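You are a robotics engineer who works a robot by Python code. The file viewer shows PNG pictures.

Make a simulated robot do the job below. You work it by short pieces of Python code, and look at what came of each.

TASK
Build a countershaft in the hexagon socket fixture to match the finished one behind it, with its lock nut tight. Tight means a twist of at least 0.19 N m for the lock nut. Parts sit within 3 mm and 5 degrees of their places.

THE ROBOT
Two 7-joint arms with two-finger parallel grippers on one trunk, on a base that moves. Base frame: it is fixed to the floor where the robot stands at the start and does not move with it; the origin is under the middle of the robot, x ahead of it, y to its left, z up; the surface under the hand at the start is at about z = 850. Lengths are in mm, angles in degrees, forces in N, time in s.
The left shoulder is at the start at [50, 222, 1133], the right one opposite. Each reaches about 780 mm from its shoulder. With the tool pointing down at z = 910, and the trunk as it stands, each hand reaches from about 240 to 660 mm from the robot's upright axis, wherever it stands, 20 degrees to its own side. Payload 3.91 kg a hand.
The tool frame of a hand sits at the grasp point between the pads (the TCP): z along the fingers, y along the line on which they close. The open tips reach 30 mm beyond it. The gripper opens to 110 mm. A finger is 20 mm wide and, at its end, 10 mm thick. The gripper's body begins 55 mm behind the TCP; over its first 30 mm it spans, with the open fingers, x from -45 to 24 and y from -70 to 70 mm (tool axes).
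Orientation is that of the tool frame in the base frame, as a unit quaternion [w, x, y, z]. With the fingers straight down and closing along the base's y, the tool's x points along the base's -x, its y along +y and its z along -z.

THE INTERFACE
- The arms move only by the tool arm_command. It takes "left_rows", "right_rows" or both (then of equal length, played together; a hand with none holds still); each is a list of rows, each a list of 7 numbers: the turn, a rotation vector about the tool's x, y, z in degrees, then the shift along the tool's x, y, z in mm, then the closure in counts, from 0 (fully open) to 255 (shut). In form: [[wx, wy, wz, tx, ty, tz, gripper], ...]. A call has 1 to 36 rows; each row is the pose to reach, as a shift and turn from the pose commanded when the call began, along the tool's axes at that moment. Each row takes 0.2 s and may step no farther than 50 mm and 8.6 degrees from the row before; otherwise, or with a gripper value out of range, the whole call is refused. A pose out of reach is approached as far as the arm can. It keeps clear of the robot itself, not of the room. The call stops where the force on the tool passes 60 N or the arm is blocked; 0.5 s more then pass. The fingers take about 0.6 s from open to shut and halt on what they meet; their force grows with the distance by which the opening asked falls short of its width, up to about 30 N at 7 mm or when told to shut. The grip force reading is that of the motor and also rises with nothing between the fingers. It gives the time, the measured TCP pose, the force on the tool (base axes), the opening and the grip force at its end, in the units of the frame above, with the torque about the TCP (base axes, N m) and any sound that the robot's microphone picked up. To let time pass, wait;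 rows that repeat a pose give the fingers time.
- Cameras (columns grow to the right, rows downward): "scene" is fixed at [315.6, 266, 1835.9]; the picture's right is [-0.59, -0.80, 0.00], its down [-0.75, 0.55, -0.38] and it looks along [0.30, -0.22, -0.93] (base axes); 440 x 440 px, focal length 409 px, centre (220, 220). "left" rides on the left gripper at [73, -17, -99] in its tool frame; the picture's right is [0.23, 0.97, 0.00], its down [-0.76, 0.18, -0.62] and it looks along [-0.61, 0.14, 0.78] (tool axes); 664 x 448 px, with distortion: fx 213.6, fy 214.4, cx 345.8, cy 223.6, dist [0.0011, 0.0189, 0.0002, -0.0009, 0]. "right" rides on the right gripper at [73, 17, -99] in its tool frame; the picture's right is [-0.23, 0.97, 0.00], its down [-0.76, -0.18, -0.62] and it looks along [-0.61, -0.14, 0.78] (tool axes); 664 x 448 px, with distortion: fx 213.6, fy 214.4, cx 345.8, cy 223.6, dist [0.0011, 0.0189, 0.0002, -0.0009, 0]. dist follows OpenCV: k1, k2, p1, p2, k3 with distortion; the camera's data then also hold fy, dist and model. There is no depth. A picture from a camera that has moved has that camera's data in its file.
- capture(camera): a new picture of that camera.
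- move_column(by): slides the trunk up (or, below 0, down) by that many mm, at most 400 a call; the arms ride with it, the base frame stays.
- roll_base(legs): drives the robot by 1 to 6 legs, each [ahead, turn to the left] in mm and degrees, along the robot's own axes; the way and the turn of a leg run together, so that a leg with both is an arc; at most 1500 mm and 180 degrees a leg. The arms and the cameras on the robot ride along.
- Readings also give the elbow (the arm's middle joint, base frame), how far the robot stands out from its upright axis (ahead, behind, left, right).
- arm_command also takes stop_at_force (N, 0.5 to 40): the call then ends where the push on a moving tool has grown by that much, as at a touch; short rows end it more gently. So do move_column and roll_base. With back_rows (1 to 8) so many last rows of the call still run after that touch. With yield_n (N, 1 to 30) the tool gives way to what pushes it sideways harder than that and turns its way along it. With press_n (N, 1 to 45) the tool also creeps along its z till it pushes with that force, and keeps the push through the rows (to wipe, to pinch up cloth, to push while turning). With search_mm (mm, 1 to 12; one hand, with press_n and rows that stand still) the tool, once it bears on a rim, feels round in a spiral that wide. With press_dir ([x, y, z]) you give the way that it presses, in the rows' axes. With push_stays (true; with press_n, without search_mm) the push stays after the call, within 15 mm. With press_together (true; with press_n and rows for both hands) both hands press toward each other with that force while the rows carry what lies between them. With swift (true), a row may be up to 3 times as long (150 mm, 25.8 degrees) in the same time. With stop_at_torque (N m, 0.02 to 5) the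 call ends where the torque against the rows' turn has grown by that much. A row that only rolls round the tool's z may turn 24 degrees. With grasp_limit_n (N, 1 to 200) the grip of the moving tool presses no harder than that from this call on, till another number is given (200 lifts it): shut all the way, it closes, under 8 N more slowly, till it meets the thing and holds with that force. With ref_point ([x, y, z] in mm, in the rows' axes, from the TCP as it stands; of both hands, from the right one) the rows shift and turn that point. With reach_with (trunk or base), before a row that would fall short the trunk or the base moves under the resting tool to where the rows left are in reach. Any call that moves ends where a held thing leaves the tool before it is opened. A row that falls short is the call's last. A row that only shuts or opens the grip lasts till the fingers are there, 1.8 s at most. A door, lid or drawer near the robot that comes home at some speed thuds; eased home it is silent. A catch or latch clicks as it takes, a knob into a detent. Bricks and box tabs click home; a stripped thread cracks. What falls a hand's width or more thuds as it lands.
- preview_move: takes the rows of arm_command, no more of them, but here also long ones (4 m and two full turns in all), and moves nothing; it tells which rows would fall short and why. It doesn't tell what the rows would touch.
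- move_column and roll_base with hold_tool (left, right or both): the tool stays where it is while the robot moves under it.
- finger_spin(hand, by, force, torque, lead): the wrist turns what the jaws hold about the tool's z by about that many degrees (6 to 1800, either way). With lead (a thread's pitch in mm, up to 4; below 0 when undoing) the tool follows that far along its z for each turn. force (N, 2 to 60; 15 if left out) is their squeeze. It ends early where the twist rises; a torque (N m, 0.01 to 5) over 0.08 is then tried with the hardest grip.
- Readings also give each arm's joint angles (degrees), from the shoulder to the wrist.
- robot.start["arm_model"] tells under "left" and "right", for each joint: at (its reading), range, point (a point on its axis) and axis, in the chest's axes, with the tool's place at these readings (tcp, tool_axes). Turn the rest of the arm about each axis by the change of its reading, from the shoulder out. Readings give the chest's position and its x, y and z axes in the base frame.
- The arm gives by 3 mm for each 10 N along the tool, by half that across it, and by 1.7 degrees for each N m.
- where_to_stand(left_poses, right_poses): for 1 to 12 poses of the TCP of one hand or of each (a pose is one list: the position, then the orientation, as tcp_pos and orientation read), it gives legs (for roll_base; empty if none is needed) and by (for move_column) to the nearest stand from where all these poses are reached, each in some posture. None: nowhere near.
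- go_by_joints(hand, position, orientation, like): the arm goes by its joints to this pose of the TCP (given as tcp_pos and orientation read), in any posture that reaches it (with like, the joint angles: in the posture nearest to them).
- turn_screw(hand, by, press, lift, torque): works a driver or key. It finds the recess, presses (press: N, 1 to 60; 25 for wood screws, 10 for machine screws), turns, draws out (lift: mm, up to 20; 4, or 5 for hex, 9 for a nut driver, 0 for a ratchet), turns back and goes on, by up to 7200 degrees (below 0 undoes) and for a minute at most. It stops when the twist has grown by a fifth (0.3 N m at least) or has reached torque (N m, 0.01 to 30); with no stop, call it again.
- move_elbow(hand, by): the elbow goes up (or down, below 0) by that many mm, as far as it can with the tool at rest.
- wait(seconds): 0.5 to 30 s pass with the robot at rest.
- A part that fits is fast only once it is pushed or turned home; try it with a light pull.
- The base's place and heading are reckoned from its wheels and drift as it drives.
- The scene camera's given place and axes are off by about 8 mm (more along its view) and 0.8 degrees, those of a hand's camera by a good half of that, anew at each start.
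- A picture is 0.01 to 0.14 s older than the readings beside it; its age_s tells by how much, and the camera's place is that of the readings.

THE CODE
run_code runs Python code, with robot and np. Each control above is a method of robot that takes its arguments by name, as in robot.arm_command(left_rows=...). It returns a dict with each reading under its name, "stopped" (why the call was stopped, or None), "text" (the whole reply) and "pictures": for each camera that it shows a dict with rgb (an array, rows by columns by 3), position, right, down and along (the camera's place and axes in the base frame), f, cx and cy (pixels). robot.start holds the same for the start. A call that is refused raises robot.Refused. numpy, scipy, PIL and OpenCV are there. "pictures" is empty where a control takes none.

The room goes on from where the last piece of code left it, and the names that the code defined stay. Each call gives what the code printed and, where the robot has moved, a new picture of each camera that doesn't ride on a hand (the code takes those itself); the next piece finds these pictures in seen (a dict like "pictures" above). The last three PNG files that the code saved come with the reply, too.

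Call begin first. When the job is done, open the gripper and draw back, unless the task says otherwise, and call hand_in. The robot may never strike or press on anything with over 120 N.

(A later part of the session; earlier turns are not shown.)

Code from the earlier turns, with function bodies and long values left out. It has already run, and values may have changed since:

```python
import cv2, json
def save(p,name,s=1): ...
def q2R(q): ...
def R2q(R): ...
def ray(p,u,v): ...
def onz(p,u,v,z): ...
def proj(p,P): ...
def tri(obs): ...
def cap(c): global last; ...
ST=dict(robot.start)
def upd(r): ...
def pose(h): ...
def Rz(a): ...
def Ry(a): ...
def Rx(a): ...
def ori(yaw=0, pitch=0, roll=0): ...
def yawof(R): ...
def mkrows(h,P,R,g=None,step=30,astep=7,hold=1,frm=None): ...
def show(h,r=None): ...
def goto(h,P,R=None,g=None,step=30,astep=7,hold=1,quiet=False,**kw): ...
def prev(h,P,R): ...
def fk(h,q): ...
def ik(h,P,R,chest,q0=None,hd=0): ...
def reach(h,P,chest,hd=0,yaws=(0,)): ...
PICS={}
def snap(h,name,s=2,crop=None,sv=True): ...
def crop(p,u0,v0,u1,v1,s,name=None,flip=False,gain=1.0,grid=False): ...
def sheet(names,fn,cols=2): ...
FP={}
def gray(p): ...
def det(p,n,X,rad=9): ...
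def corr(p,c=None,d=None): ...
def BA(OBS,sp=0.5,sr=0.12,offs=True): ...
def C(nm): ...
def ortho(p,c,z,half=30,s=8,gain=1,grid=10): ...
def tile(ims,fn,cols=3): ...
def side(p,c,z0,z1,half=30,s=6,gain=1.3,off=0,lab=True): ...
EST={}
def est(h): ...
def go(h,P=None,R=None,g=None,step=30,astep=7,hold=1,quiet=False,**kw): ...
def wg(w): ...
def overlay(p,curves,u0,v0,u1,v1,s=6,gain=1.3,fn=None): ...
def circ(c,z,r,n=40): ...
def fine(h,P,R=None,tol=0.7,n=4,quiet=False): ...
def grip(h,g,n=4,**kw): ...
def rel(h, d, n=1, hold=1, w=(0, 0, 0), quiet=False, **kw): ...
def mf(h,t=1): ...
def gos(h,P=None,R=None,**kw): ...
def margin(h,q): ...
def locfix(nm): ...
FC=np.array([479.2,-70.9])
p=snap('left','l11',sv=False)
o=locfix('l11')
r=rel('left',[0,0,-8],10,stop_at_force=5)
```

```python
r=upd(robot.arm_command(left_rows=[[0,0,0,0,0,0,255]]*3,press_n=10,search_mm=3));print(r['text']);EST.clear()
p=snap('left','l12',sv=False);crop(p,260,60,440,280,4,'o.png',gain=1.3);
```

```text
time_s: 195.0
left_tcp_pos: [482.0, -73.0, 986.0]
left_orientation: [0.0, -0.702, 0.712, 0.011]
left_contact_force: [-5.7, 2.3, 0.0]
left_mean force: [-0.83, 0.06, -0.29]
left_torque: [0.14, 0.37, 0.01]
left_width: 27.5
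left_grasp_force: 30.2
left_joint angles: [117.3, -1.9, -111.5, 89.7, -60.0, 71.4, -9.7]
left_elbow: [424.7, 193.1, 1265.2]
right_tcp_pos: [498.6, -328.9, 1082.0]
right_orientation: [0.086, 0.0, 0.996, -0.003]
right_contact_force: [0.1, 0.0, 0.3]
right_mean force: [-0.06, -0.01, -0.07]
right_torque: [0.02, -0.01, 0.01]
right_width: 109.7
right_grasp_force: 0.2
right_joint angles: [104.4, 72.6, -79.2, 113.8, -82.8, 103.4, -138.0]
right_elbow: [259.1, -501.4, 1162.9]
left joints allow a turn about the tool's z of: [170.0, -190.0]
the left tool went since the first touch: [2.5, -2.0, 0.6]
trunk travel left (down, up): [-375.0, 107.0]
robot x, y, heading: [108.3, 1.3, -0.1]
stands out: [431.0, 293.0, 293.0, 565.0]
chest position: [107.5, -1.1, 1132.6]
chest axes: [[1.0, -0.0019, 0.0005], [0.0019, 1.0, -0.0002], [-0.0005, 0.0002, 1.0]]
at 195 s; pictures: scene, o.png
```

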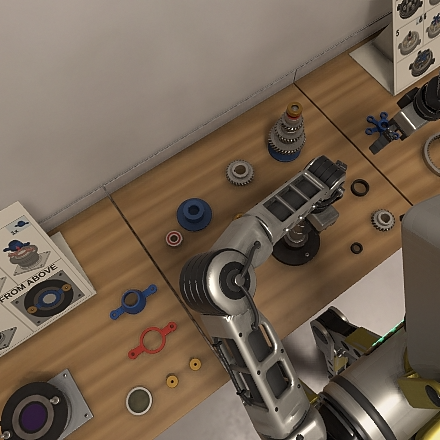

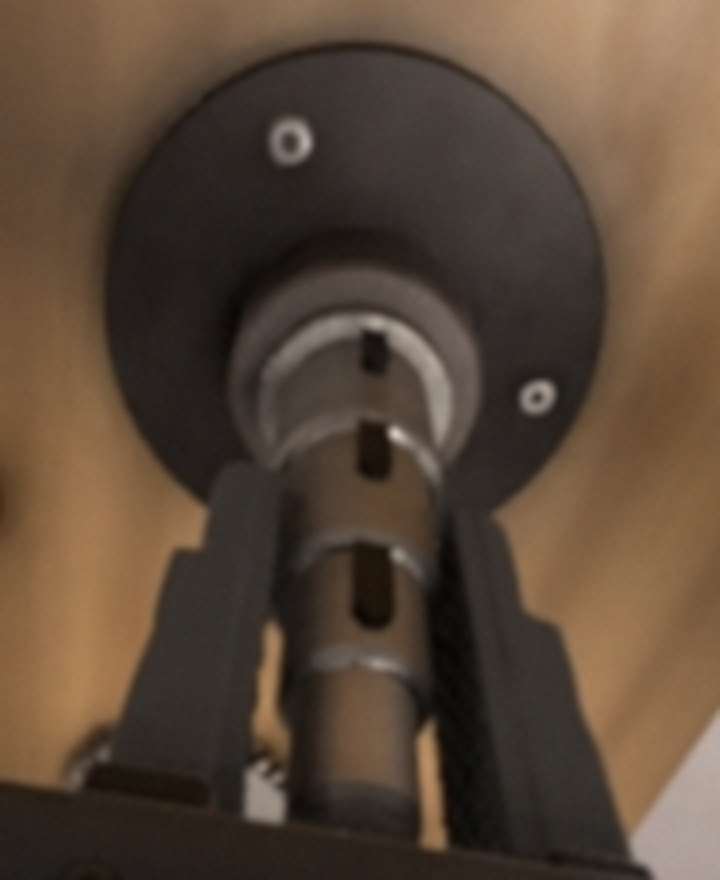

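```python
rel('left',[-2.3,1.7,0],2);mf('left')
r=rel('left',[0,0,-5],8,stop_at_force=6);mf('left')
```

```text
left pos [480.6 -73.3 985.7] yaw 89.4 tilt 0.7 F [-4.2, 1.2, 2.6] T [0.0, 0.18, 0.01] w 27.5 gf 29.6 stop None J [117.5, -1.6, -111.5, 90.5, -60.4, 70.8, -9.2] chestz 1132.6
  meanF [-3.67, 1.29, 1.32] T [0.03, 0.22, 0.02] [480.7 -73.3 985.7]
left pos [480.6 -72.1 984.9] yaw 89.4 tilt 0.8 F [-2.7, -1.0, -5.4] T [-0.01, 0.17, 0.0] w 27.5 gf 30.0 stop stopped in row 8 (left hand): the force on the tool changed by as much as was asked; the commanded pose now lies on the row's line, as far along as the tool got J [117.4, -1.2, -111.4, 90.7, -60.5, 70.7, -9.4] chestz 1132.5
  >> stopped in row 8 (left hand): the force on the tool changed by as much as was asked; the commanded pose now lies on the row's line, as far along as the tool got
  meanF [-3.25, -0.89, -5.39] T [-0.12, 0.3, -0.08] [480.5 -71.9 984.8]
at 200 s; pictures: scene
```

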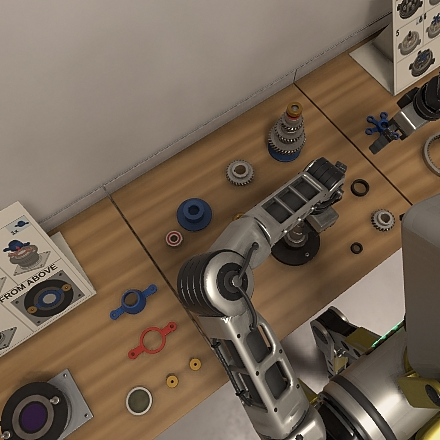

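```python
rel('left',[-1.5,0,0],2);mf('left')
r=rel('left',[0,0,-5],10,stop_at_force=10);mf('left')
```

```text
left pos [481.4 -71.  984.9] yaw 89.2 tilt 0.4 F [-2.1, -1.3, -5.6] T [-0.17, 0.19, -0.03] w 27.5 gf 29.9 stop None J [117.6, -1.0, -111.4, 91.3, -60.9, 70.3, -8.9] chestz 1132.6
  meanF [-1.97, -1.7, -5.89] T [-0.16, 0.16, -0.03] [481.4 -70.9 984.9]
left pos [481.3 -71.  984.9] yaw 89.2 tilt 0.4 F [-1.3, -1.8, -4.8] T [-0.15, 0.09, -0.01] w 27.5 gf 29.9 stop stopped in row 10 (left hand): the force on the tool changed by as much as was asked; the commanded pose now lies on the row's line, as far along as the tool got J [117.6, -1.0, -111.4, 91.4, -61.0, 70.3, -8.8] chestz 1132.5
  >> stopped in row 10 (left hand): the force on the tool changed by as much as was asked; the commanded pose now lies on the row's line, as far along as the tool got
  meanF [-1.73, -1.44, -6.32] T [-0.16, 0.16, -0.03] [481.4 -70.9 984.9]
at 205 s; pictures: scene
```

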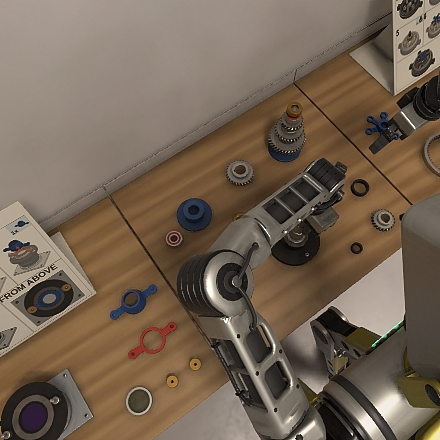

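```python
grip('left',wg(34),2);grip('left',wg(70),3)
p=snap('left','l13',sv=False);crop(p,260,60,440,280,4,'o.png',gain=1.3)
rel('left',[0,0,105],7)
p=snap('left','l14',sv=False);o=locfix('l14')
tile([ortho(C('l14'),FC+o,z,30,7,1.3) for z in (1031,901)],'o2.png',2)
```

```text
left pos [480.3 -70.2 984.9] yaw 89.4 tilt 0.4 F [-0.2, -0.1, 0.3] T [0.02, 0.01, -0.01] w 34.7 gf 0.0 stop None J [117.7, -1.0, -111.4, 91.5, -61.2, 70.3, -8.6] chestz 1132.7
left pos [480.3 -70.1 984.8] yaw 89.4 tilt 0.4 F [0.1, 0.4, -0.7] T [0.03, 0.0, -0.01] w 69.6 gf 0.1 stop None J [117.7, -1.0, -111.5, 91.5, -61.2, 70.3, -8.6] chestz 1132.6
left pos [ 479.   -72.  1090.4] yaw 89.4 tilt 0.4 F [0.1, -0.8, 1.1] T [0.0, 0.01, 0.01] w 69.6 gf 0.0 stop None J [125.3, 0.7, -102.5, 84.7, -53.6, 83.7, -12.7] chestz 1132.6
screw offsets [('s0', array([0.96, 0.77])), ('s1', array([0.78, 0.56]))]
at 210 s; pictures: scene, o.png, o2.png
```

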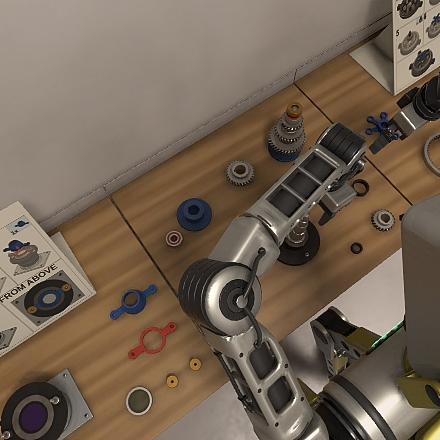

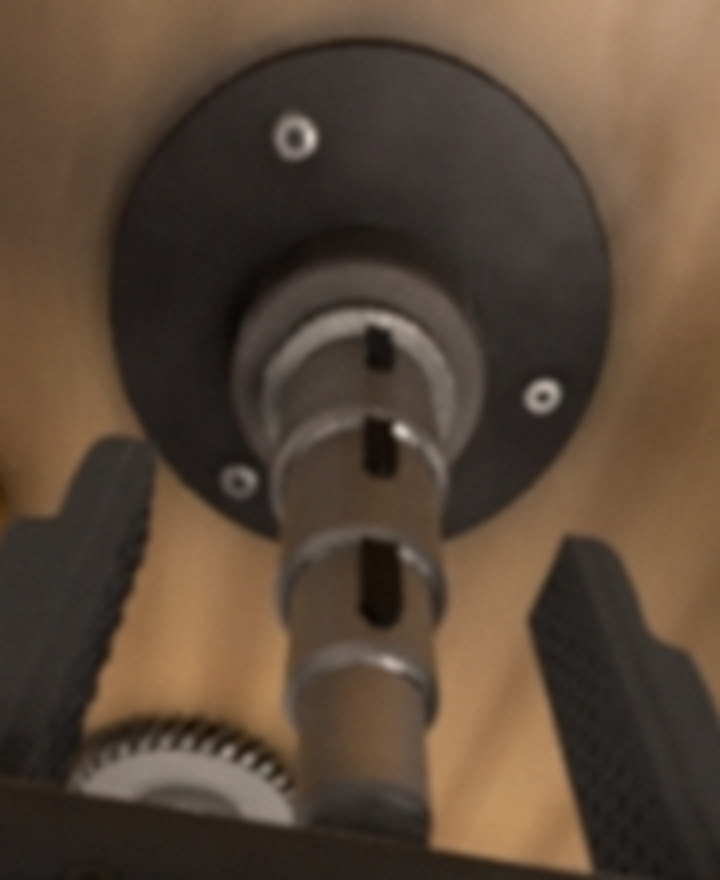

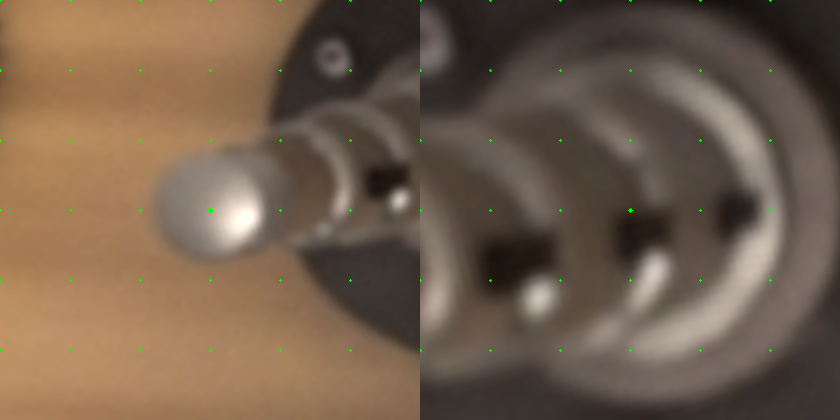

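```python
GL=np.array([503.5,128.])
gos('left',[500,80,1090],ori(30),g=0)
gos('left',[*GL,980],ori(-32))
gos('left',[*GL,915],ori(-32),step=15);snap('left','gl1',sv=False)
gos('left',[*(GL+35*np.array([np.cos(np.radians(-19)),np.sin(np.radians(-19))])),925],ori(-32),step=15);snap('left','gl2',sv=False)
gos('left',[*GL,925],ori(58),step=15);snap('left','gl3',sv=False)
tile([ortho(C(n),GL,876,28,8,1.3) for n in ('gl1','gl2','gl3')],'o.png',3)
```

```text
left pos [ 501.3   79.9 1089.5] yaw 29.9 tilt 0.1 F [-0.5, -0.6, -0.9] T [-0.01, 0.0, -0.01] w 109.8 gf 0.1 stop None J [119.3, 29.2, -97.5, 102.4, -63.7, 91.5, -78.1] chestz 1132.5
left pos [504.9 127.9 978.8] yaw -32.0 tilt 0.3 F [-0.5, -0.4, 0.4] T [0.03, 0.01, -0.01] w 109.8 gf 0.1 stop None J [105.4, 39.1, -100.9, 112.1, -79.6, 84.6, -140.6] chestz 1131.8
left pos [504.5 129.1 915.7] yaw -32.0 tilt 0.1 F [-0.4, -0.3, -0.4] T [-0.04, -0.03, -0.01] w 109.8 gf 0.0 stop None J [98.2, 38.9, -104.8, 112.3, -87.6, 78.7, -139.6] chestz 1131.8
left pos [536.1 117.8 926.3] yaw -32.0 tilt 0.2 F [-0.1, -1.1, 0.5] T [0.02, -0.01, 0.01] w 109.8 gf 0.0 stop None J [98.9, 34.5, -104.4, 104.2, -84.9, 79.2, -143.7] chestz 1133.2
left pos [502.9 128.8 924.8] yaw 58.1 tilt 0.3 F [-0.9, 0.4, -0.6] T [-0.01, -0.01, 0.02] w 109.8 gf 0.1 stop None J [101.8, 38.3, -107.3, 112.7, -84.9, 77.6, -49.5] chestz 1131.5
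at 221 s; pictures: scene, o.png
```

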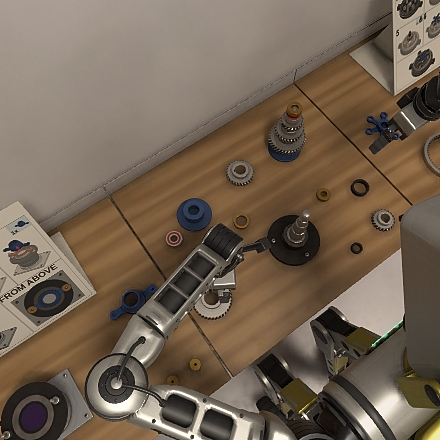

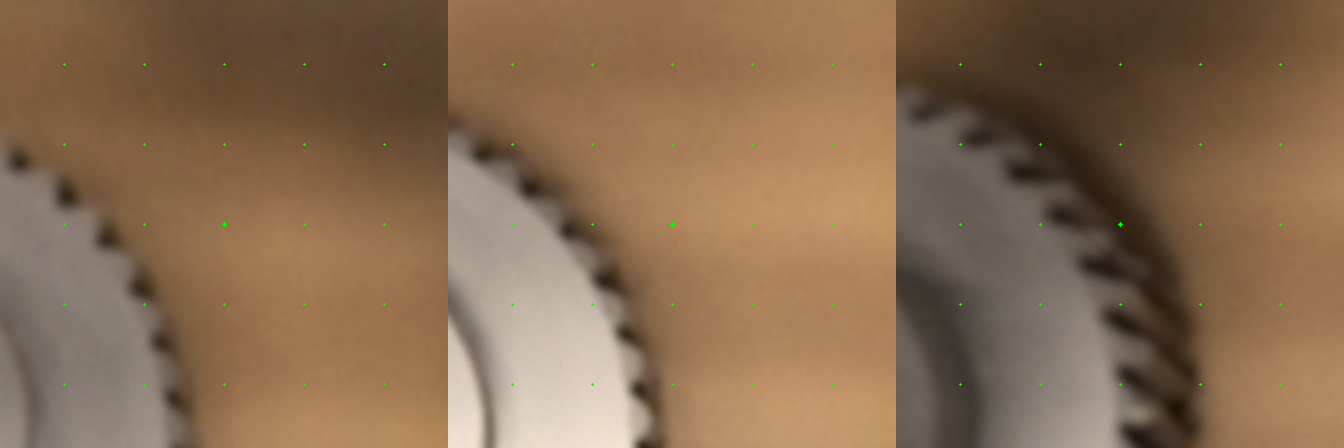

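```python
ns=['lc0','l1','l4','l7','r8','l10','l13','l14','gl1','gl2','gl3']
ims=[]
for n in ns:
    im=ortho(C(n),GL,870,100,1.6,1.3,grid=20);cv2.putText(im,n,(5,20),0,0.7,(255,255,0),2);ims.append(im)
tile(ims,'o.png',4)
save(PICS['gl1'],'a.png',2);save(cap('scene'),'s.png',2)
```

```text
at 221 s; pictures: o.png, a.png, s.png
```

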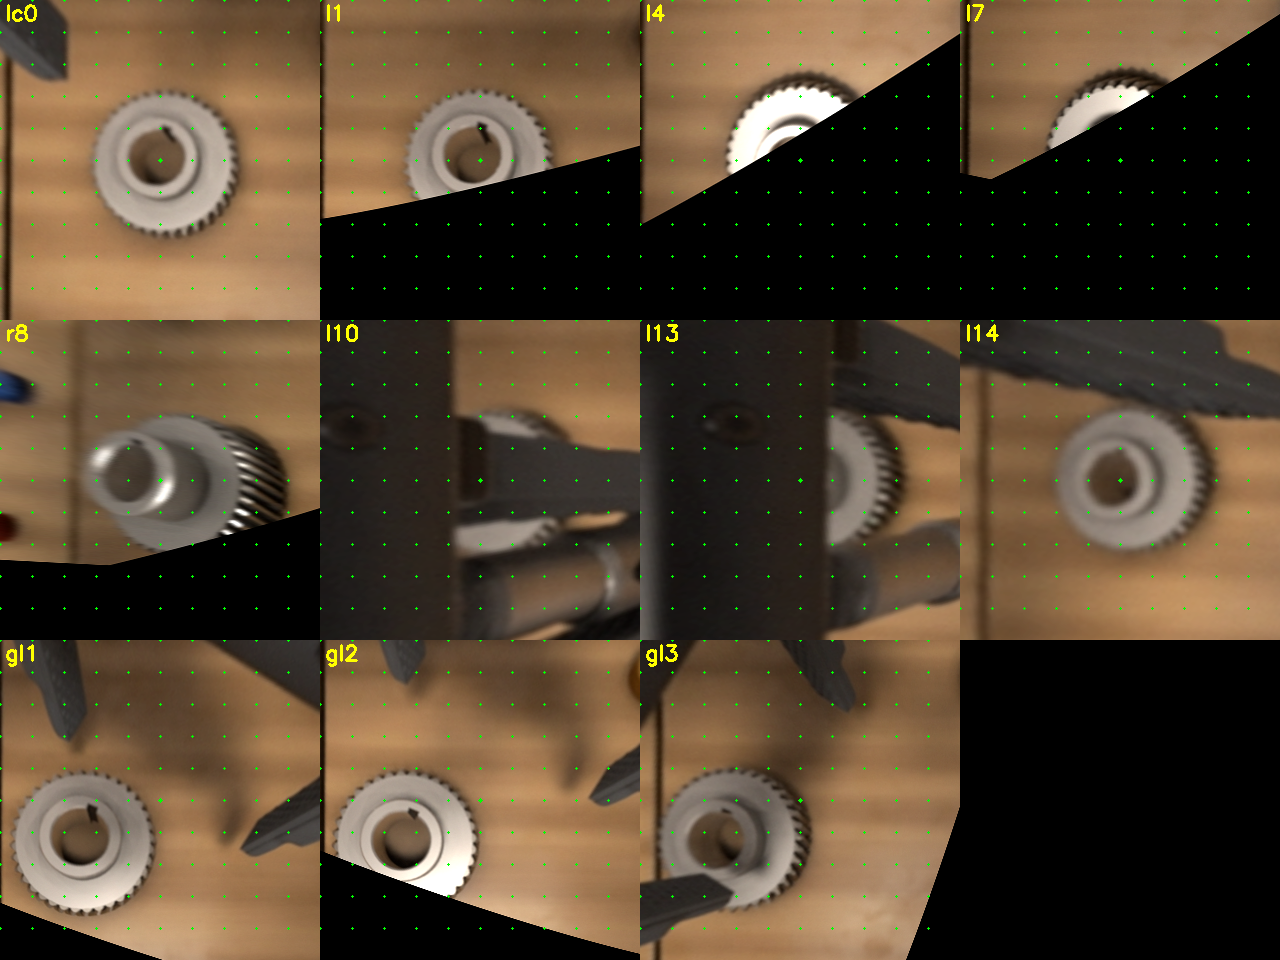

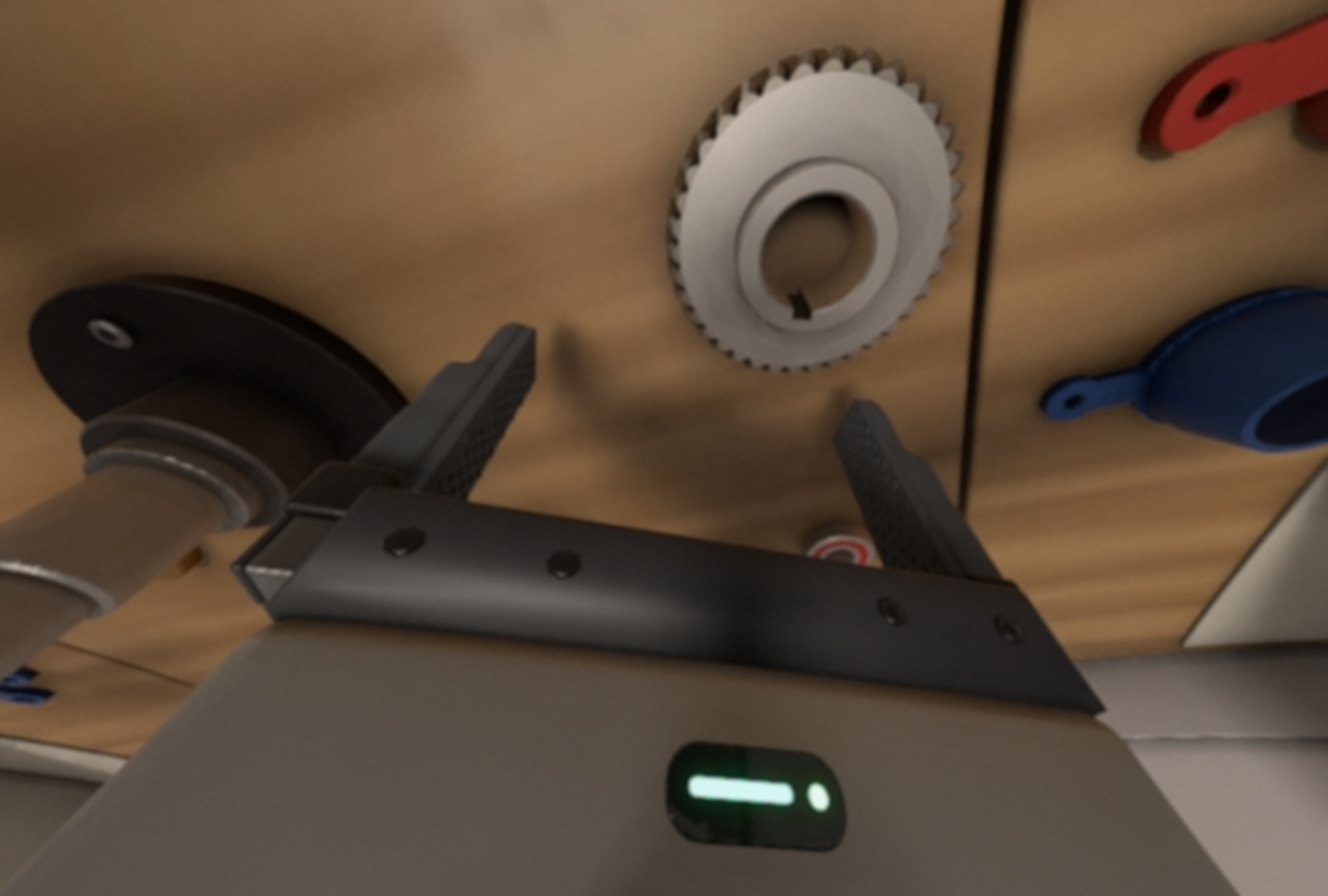

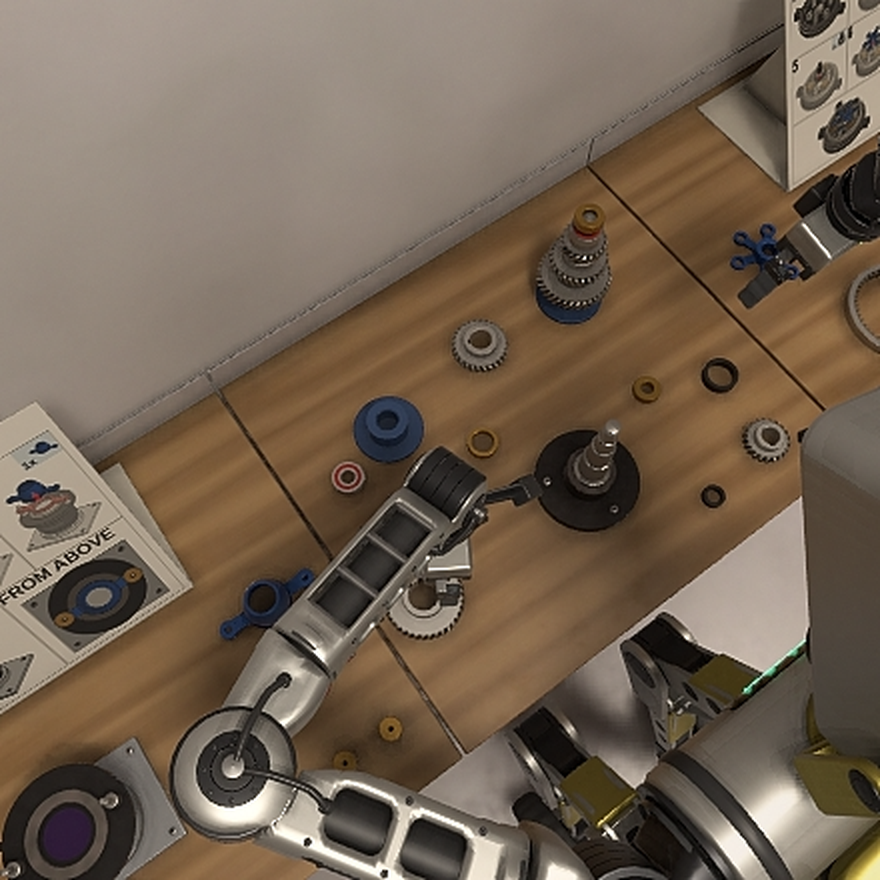

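```python
GL=np.array([480.,177.])
gos('left',[*GL,940],ori(58),step=15);snap('left','gl4',sv=False)
gos('left',[*GL,930],ori(-25),step=15);snap('left','gl5',sv=False)
tile([ortho(C(n),GL,876,28,8,1.3) for n in ('gl1','gl2','gl3','gl4','gl5')],'o.png',3)
```

```text
left pos [479.5 176.6 939.9] yaw 57.9 tilt 0.1 F [0.2, 0.2, -0.6] T [0.02, 0.0, -0.01] w 109.8 gf 0.1 stop None J [104.7, 49.6, -107.1, 120.6, -84.6, 80.3, -52.9] chestz 1131.5
left pos [479.8 177.2 929.6] yaw -25.1 tilt 0.4 F [-0.2, 0.7, 0.7] T [0.0, 0.01, 0.0] w 109.8 gf 0.1 stop None J [100.7, 50.0, -105.9, 120.5, -87.8, 79.8, -135.5] chestz 1135.7
at 226 s; pictures: scene, o.png
```

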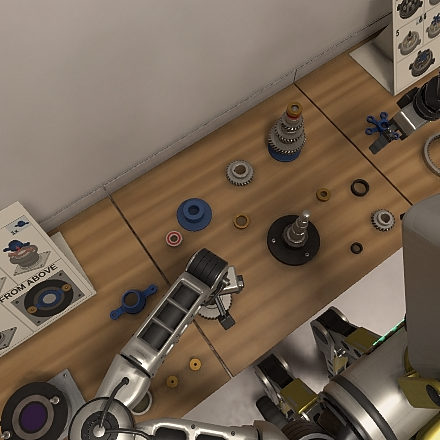

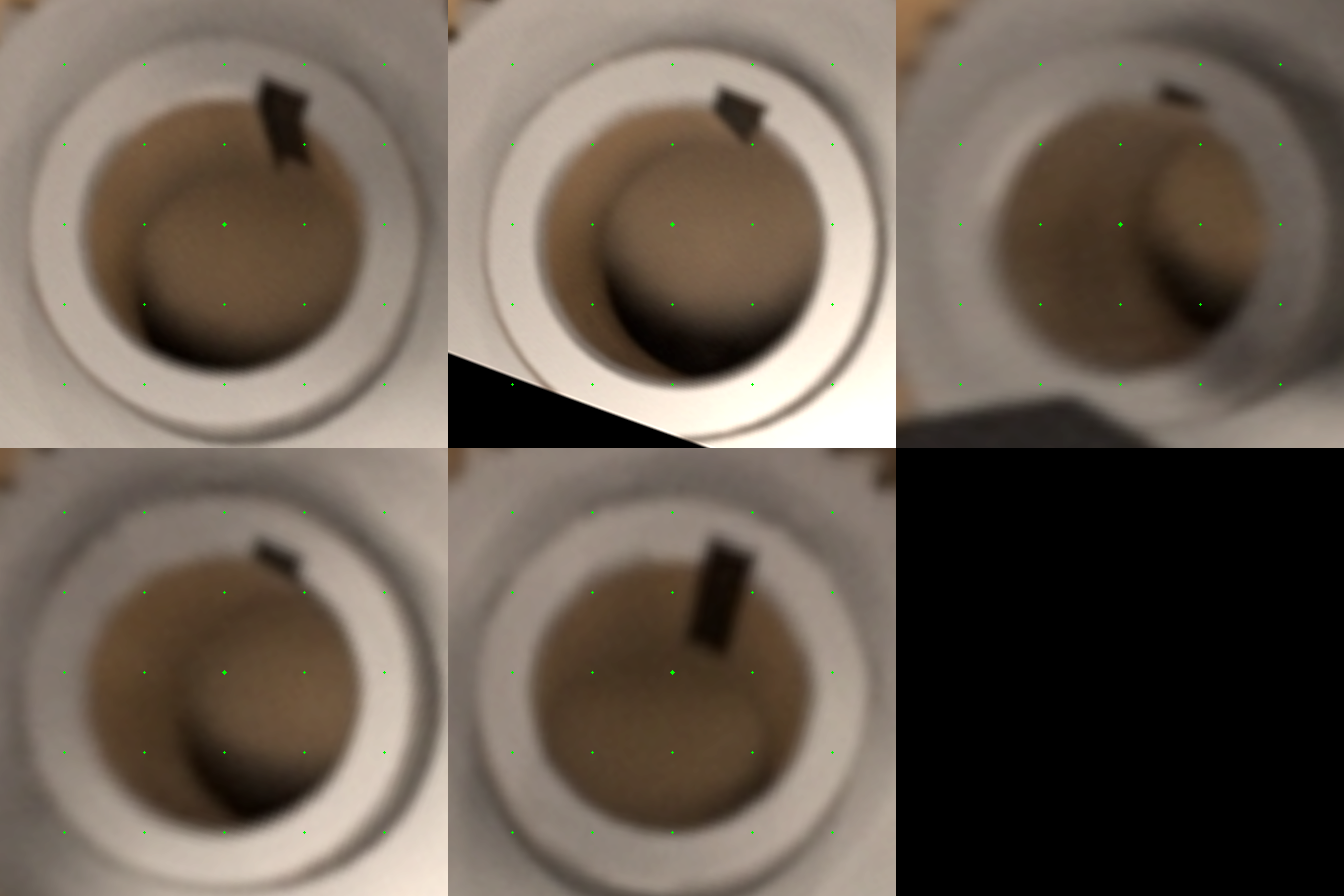

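```python
GL=np.array([478.2,177.0])
p=C('l13');o=locfix('l13');c=FC+o
ims=[]
for n,cc in (('l13',c),):
    q=C(n);ims.append(side(q,cc,880,1030,25,7,1.6))
    dd=cc-q['position'][:2];print(np.degrees(np.arctan2(dd[1],dd[0])),np.linalg.norm(dd))
def keycurve(c,az,r,z0,z1,w=3):
    e=np.array([np.cos(np.radians(az)),np.sin(np.radians(az))]);n_=np.array([-e[1],e[0]])
    return np.array([[*(c+e*r+s*w*n_),z] for s in(-1,1) for z in np.arange(z0,z1,3)])
overlay(p,[circ(c,901,22),circ(c,939,17),circ(c,976,14),circ(c,1000,11),keycurve(c,-90.2,19,901,917),keycurve(c,-90.2,16,939,957),keycurve(c,-90.2,13,976,994)],310,120,390,260,9,1.6,'o2.png')
tile(ims,'o.png',1)
```

```text
screw offsets [('s0', array([0.01, 0.67])), ('s1', array([-0.2 ,  0.56])), ('s2', array([-0.15,  0.16]))]
104.45210015856352 78.12112754335247
at 226 s; pictures: o2.png, o.png
```

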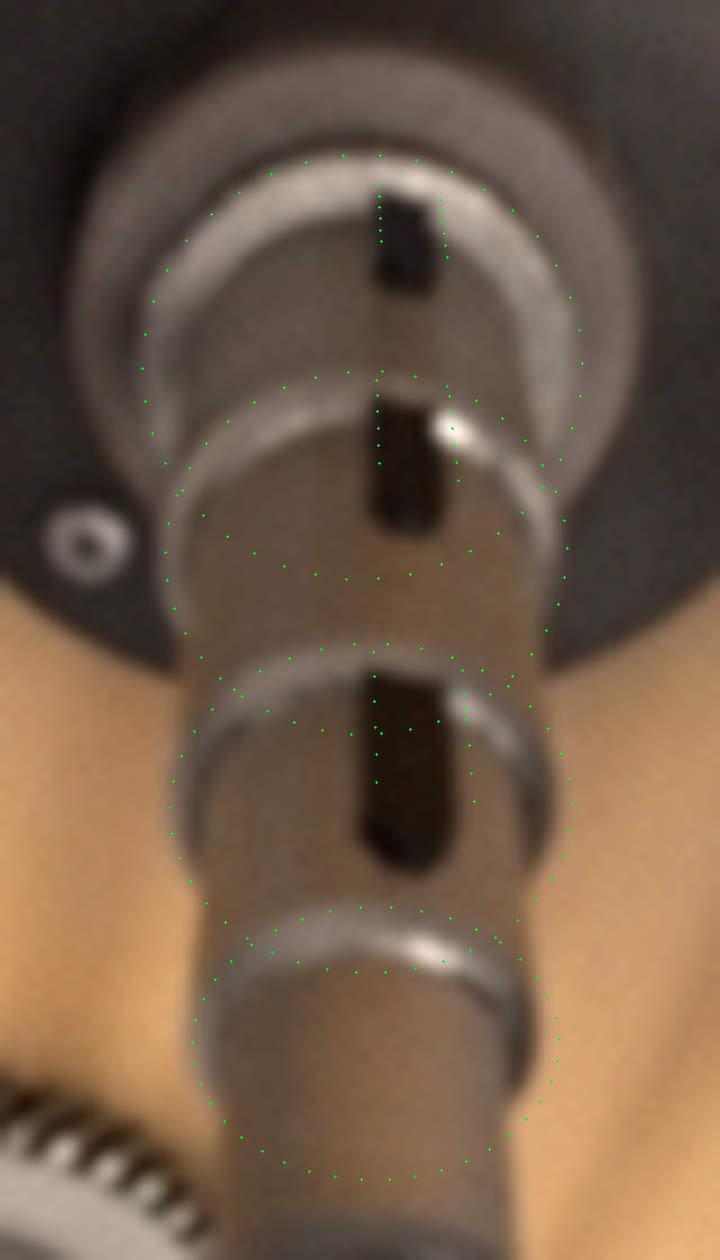

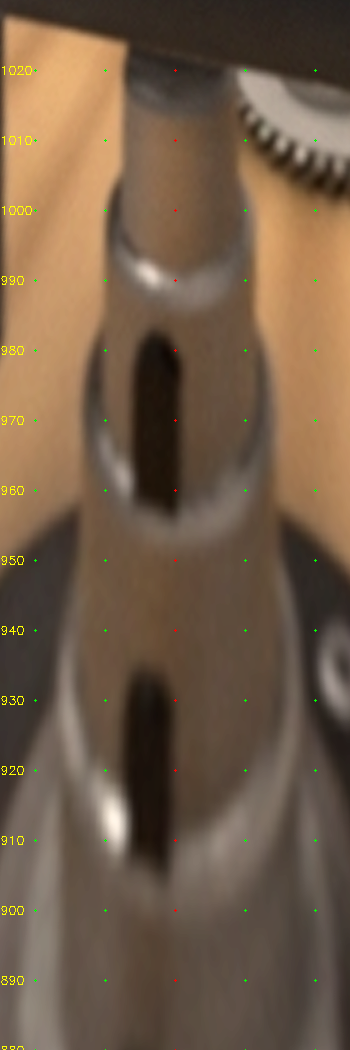

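```python
ch=np.array(ST['chest position'])
for yy in (10,20,27,35,45):
    d=Rz(yy)@[1,0,0]
    print(yy,ik('left',[*(GL-12*d[:2]),876],ori(yy,45),ch,[105,35,-115,125,-130,65,-70]))
YP=30;d=Rz(YP)@[1,0,0]
gos('left',[*GL,990],ori(YP,10))
gos('left',[*(GL-12*d[:2]),960],ori(YP,45))
print(prev('left',[*(GL-12*d[:2]),872],ori(YP,45)))
p=snap('left','gl6')
```

```text
10 (array([  92.17,   41.25, -128.45,  142.  , -158.98,   90.74,  -55.45]), np.float64(1.368926346711049))
20 (array([  93.67,   33.89, -127.87,  139.38, -149.6 ,   96.84,  -44.03]), np.float64(2.55001303760086e-05))
27 (array([  93.33,   30.26, -125.93,  136.76, -143.15,  100.3 ,  -38.03]), np.float64(2.5667026978685257e-05))
35 (array([  93.17,   26.75, -124.02,  133.29, -135.83,  103.12,  -31.71]), np.float64(2.624221058674106e-05))
45 (array([  93.33,   23.11, -122.24,  128.42, -126.96,  105.21,  -24.54]), np.float64(2.7085670519908296e-05))
left pos [479.7 174.  991.1] yaw 30.0 tilt 10.1 F [0.1, 0.5, 0.2] T [0.02, -0.03, -0.01] w 109.8 gf 0.1 stop None J [111.2, 48.2, -104.3, 125.8, -87.2, 86.3, -73.8] chestz 1133.5
left pos [466.5 173.  959.8] yaw 30.3 tilt 45.5 F [0.0, -0.5, 0.2] T [-0.01, 0.01, 0.01] w 109.8 gf 0.0 stop None J [109.1, 31.9, -117.9, 142.4, -123.2, 101.6, -39.0] chestz 1132.0
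every row is in reach
at 230 s; pictures: scene, gl6.png
```

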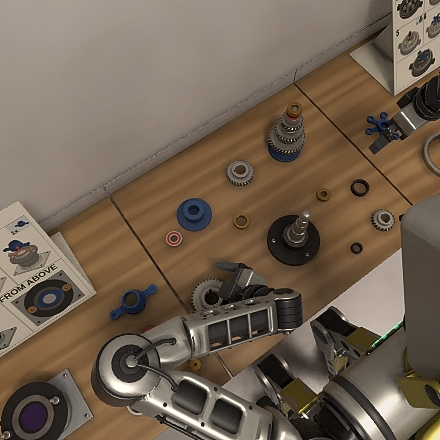

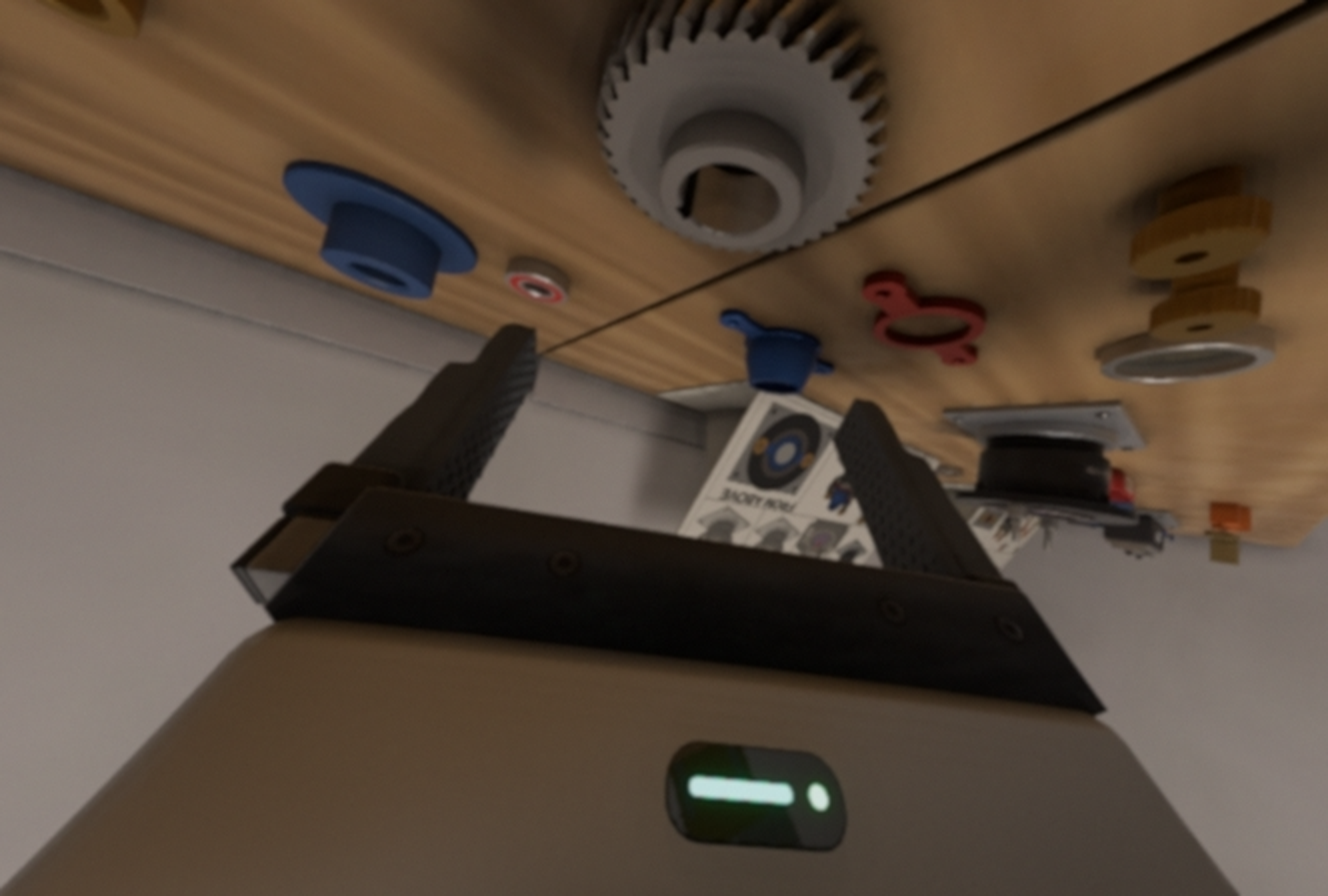

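```python
YP=38;d=Rz(YP)@[1,0,0]
gos('left',[*(GL-12*d[:2]),915],ori(YP,45),step=12)
fine('left',[*(GL-12*d[:2]),910],ori(YP,45),tol=1,quiet=True)
p=snap('left','gl7',sv=False)
overlay(C('gl7'),[circ(GL,876,24),circ(GL,876,17),circ(GL,866,45)],230,40,470,260,4,1.5,'o.png')
r=rel('left',[0,0,-42],30,stop_at_force=3);mf('left')
p=snap('left','gl8')
```

```text
left pos [469.1 170.6 914.5] yaw 37.9 tilt 45.2 F [1.0, 0.5, -0.3] T [-0.01, 0.02, 0.02] w 109.8 gf 0.1 stop None J [100.9, 26.5, -121.3, 135.7, -125.6, 103.9, -30.3] chestz 1132.0
left pos [469.6 169.9 909.9] yaw 37.9 tilt 45.2 F [0.2, 0.4, -0.9] T [-0.01, 0.02, -0.02] w 109.8 gf 0.1 stop None J [100.3, 26.2, -121.6, 135.2, -126.2, 103.7, -30.1] chestz 1132.0
left pos [470.3 169.8 877.9] yaw 38.0 tilt 45.2 F [0.8, 0.1, 0.6] T [0.0, 0.0, 0.0] w 109.7 gf 0.1 stop stopped in row 24 (left hand): the force on the tool changed by as much as was asked; the commanded pose now lies on the row's line, as far along as the tool got J [96.2, 24.5, -125.1, 132.5, -131.0, 102.4, -28.1] chestz 1132.0
  >> stopped in row 24 (left hand): the force on the tool changed by as much as was asked; the commanded pose now lies on the row's line, as far along as the tool got
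  meanF [0.04, 0.18, 0.43] T [-0.01, -0.02, 0.01] [470.3 169.8 878. ]
at 240 s; pictures: scene, o.png, gl8.png
```

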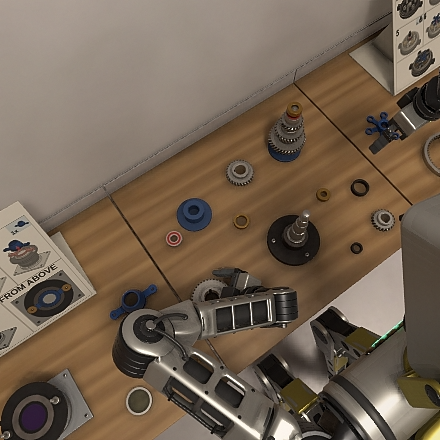

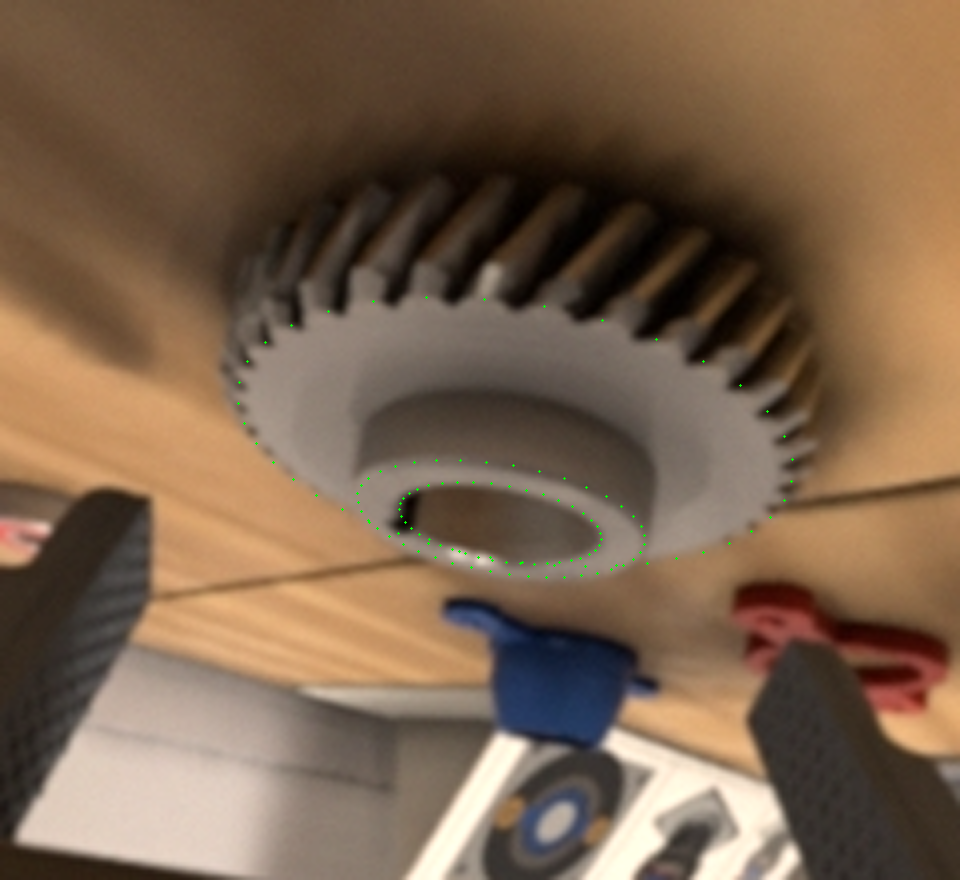

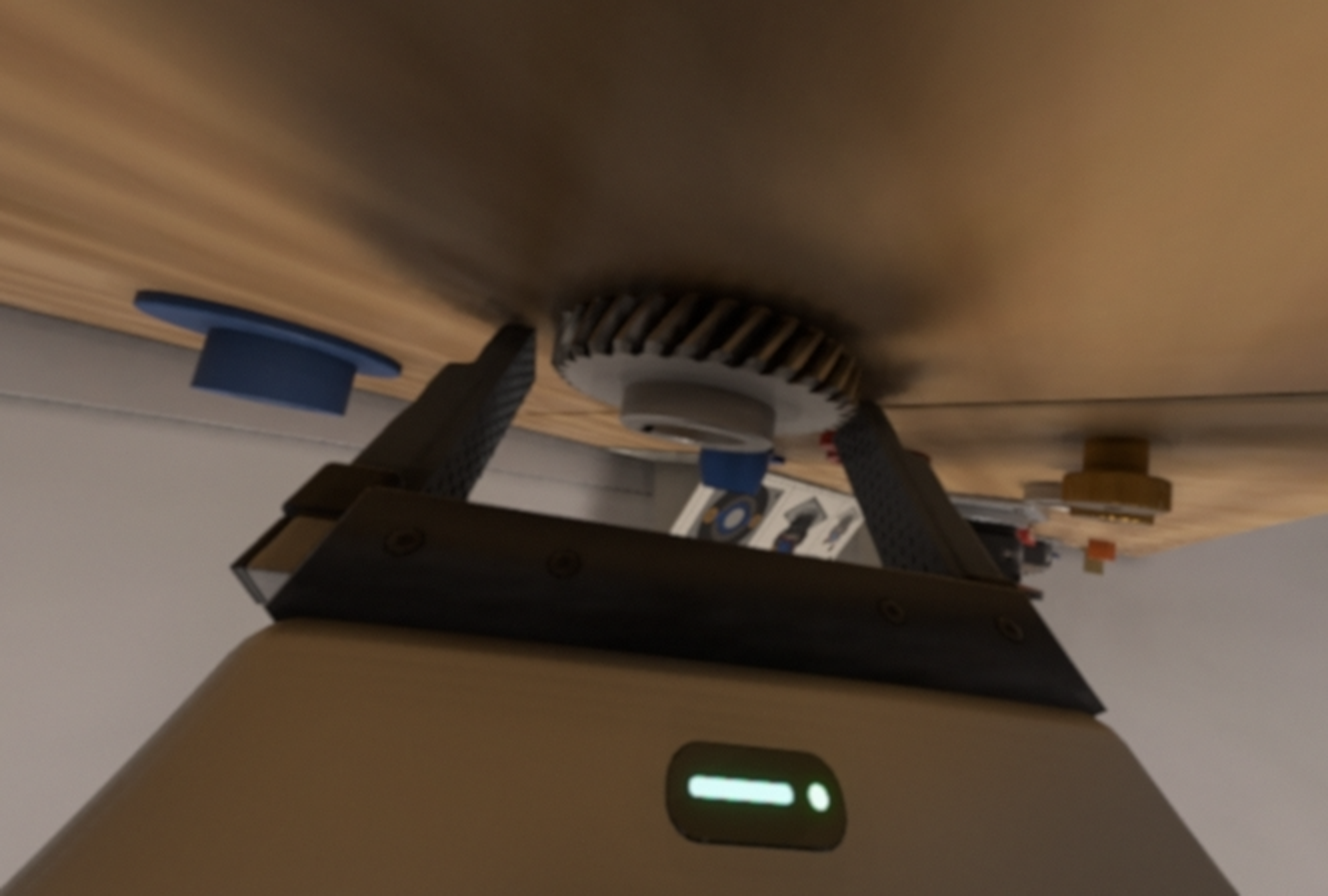

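```python
rel('left',[-1.5,-0.5,2.5],2)
fine('left',[*(GL-13*d[:2]),880],ori(YP,45),tol=0.8,quiet=True)
p=snap('left','gl9',sv=False)
grip('left',wg(100),2);grip('left',255,5);mf('left')
p=snap('left','gl10',sv=False);GLp=pose('left')
rel('left',[0,0,20],8);mf('left')
p=snap('left','gl11',sv=False)
tile([crop(PICS[n],240,120,460,260,4,gain=1.7,flip=True) for n in('gl9','gl10','gl11')],'o.png',1)
```

```text
left pos [467.2 167.7 880.9] yaw 37.9 tilt 45.2 F [0.2, 0.2, -0.1] T [0.0, -0.02, 0.01] w 109.8 gf 0.0 stop None J [96.4, 24.4, -124.8, 132.7, -130.5, 102.7, -28.0] chestz 1132.0
left pos [468.7 169.  880.4] yaw 38.2 tilt 45.0 F [0.7, 0.6, -0.4] T [-0.02, 0.0, 0.04] w 109.8 gf 0.1 stop None J [96.2, 24.4, -124.7, 132.7, -130.5, 102.7, -27.8] chestz 1132.0
left pos [468.7 168.9 880.5] yaw 38.2 tilt 45.0 F [0.0, -0.3, -0.4] T [0.0, 0.01, -0.03] w 100.4 gf 0.2 stop None J [96.3, 24.4, -124.7, 132.7, -130.5, 102.7, -27.8] chestz 1132.0
left pos [468.6 169.1 880.4] yaw 38.0 tilt 45.0 F [0.6, 0.6, 1.1] T [0.04, 0.01, 0.01] w 95.3 gf 29.9 stop None J [96.2, 24.4, -124.7, 132.7, -130.5, 102.7, -27.9] chestz 1132.0
  meanF [-0.08, 0.05, -0.2] T [0.0, -0.01, 0.02] [468.6 169.1 880.4]
left pos [467.9 169.7 898.9] yaw 38.0 tilt 44.8 F [-0.3, 0.1, -6.8] T [-0.07, 0.11, -0.01] w 95.3 gf 29.6 stop None J [98.9, 25.6, -122.3, 134.5, -127.3, 103.5, -29.2] chestz 1132.0
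  meanF [-0.53, -0.21, -7.23] T [-0.06, 0.1, 0.01] [468.  169.6 898.8]
at 251 s; pictures: scene, o.png
```

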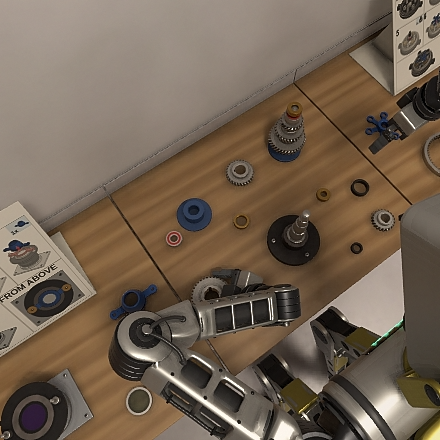

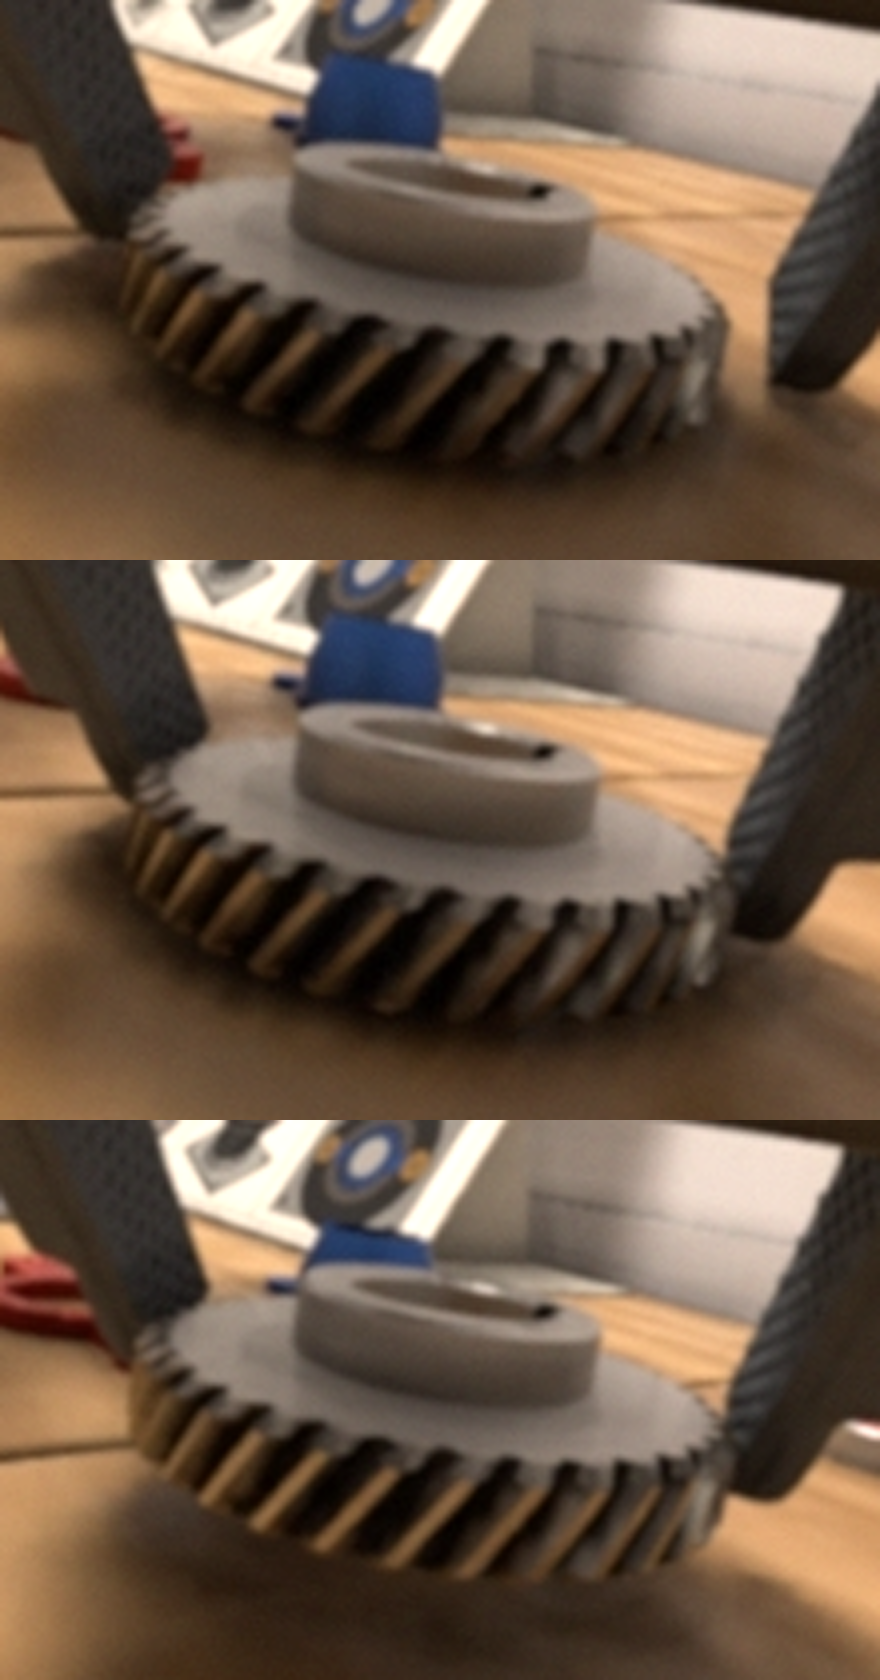

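```python
SC=np.array([479.5,-70.3])
gos('left',[520,160,960],ori(30,45),step=12,astep=3)
gos('left',[530,90,1085],ori(0,45),step=12,astep=3)
YQ=-29;d=Rz(YQ)@[1,0,0]
gos('left',[*(SC-12.4*d[:2]),1085],ori(YQ,45),step=12,astep=3)
fine('left',[*(SC-12.4*d[:2]),1075],ori(YQ,45),quiet=True)
p=snap('left','gl12')
print(prev('left',[*(SC-12.4*d[:2]),928],ori(YQ,45)))
```

```text
left pos [521.4 159.  961.9] yaw 30.1 tilt 45.4 F [0.9, 0.5, -6.6] T [-0.04, 0.08, 0.02] w 95.3 gf 29.7 stop None J [108.8, 30.3, -117.2, 130.8, -123.5, 96.2, -47.8] chestz 1132.0
left pos [ 529.1   90.  1085.2] yaw 0.1 tilt 44.7 F [0.0, -0.4, -8.0] T [-0.04, 0.06, 0.0] w 95.3 gf 30.0 stop None J [123.0, 34.8, -102.3, 129.9, -109.8, 82.0, -82.3] chestz 1130.4
left pos [ 468.6  -64.7 1084.7] yaw -29.0 tilt 44.9 F [-0.5, 0.3, -7.2] T [0.0, 0.08, 0.02] w 95.3 gf 29.5 stop None J [120.3, 14.6, -95.0, 125.1, -110.5, 71.2, -89.1] chestz 1131.3
left pos [ 468.4  -64.3 1075.4] yaw -29.0 tilt 44.9 F [0.5, 0.6, -8.0] T [0.05, 0.08, 0.03] w 95.3 gf 29.6 stop None J [119.4, 14.2, -95.9, 125.6, -112.1, 71.1, -87.9] chestz 1131.3
every row is in reach
at 261 s; pictures: scene, gl12.png
```

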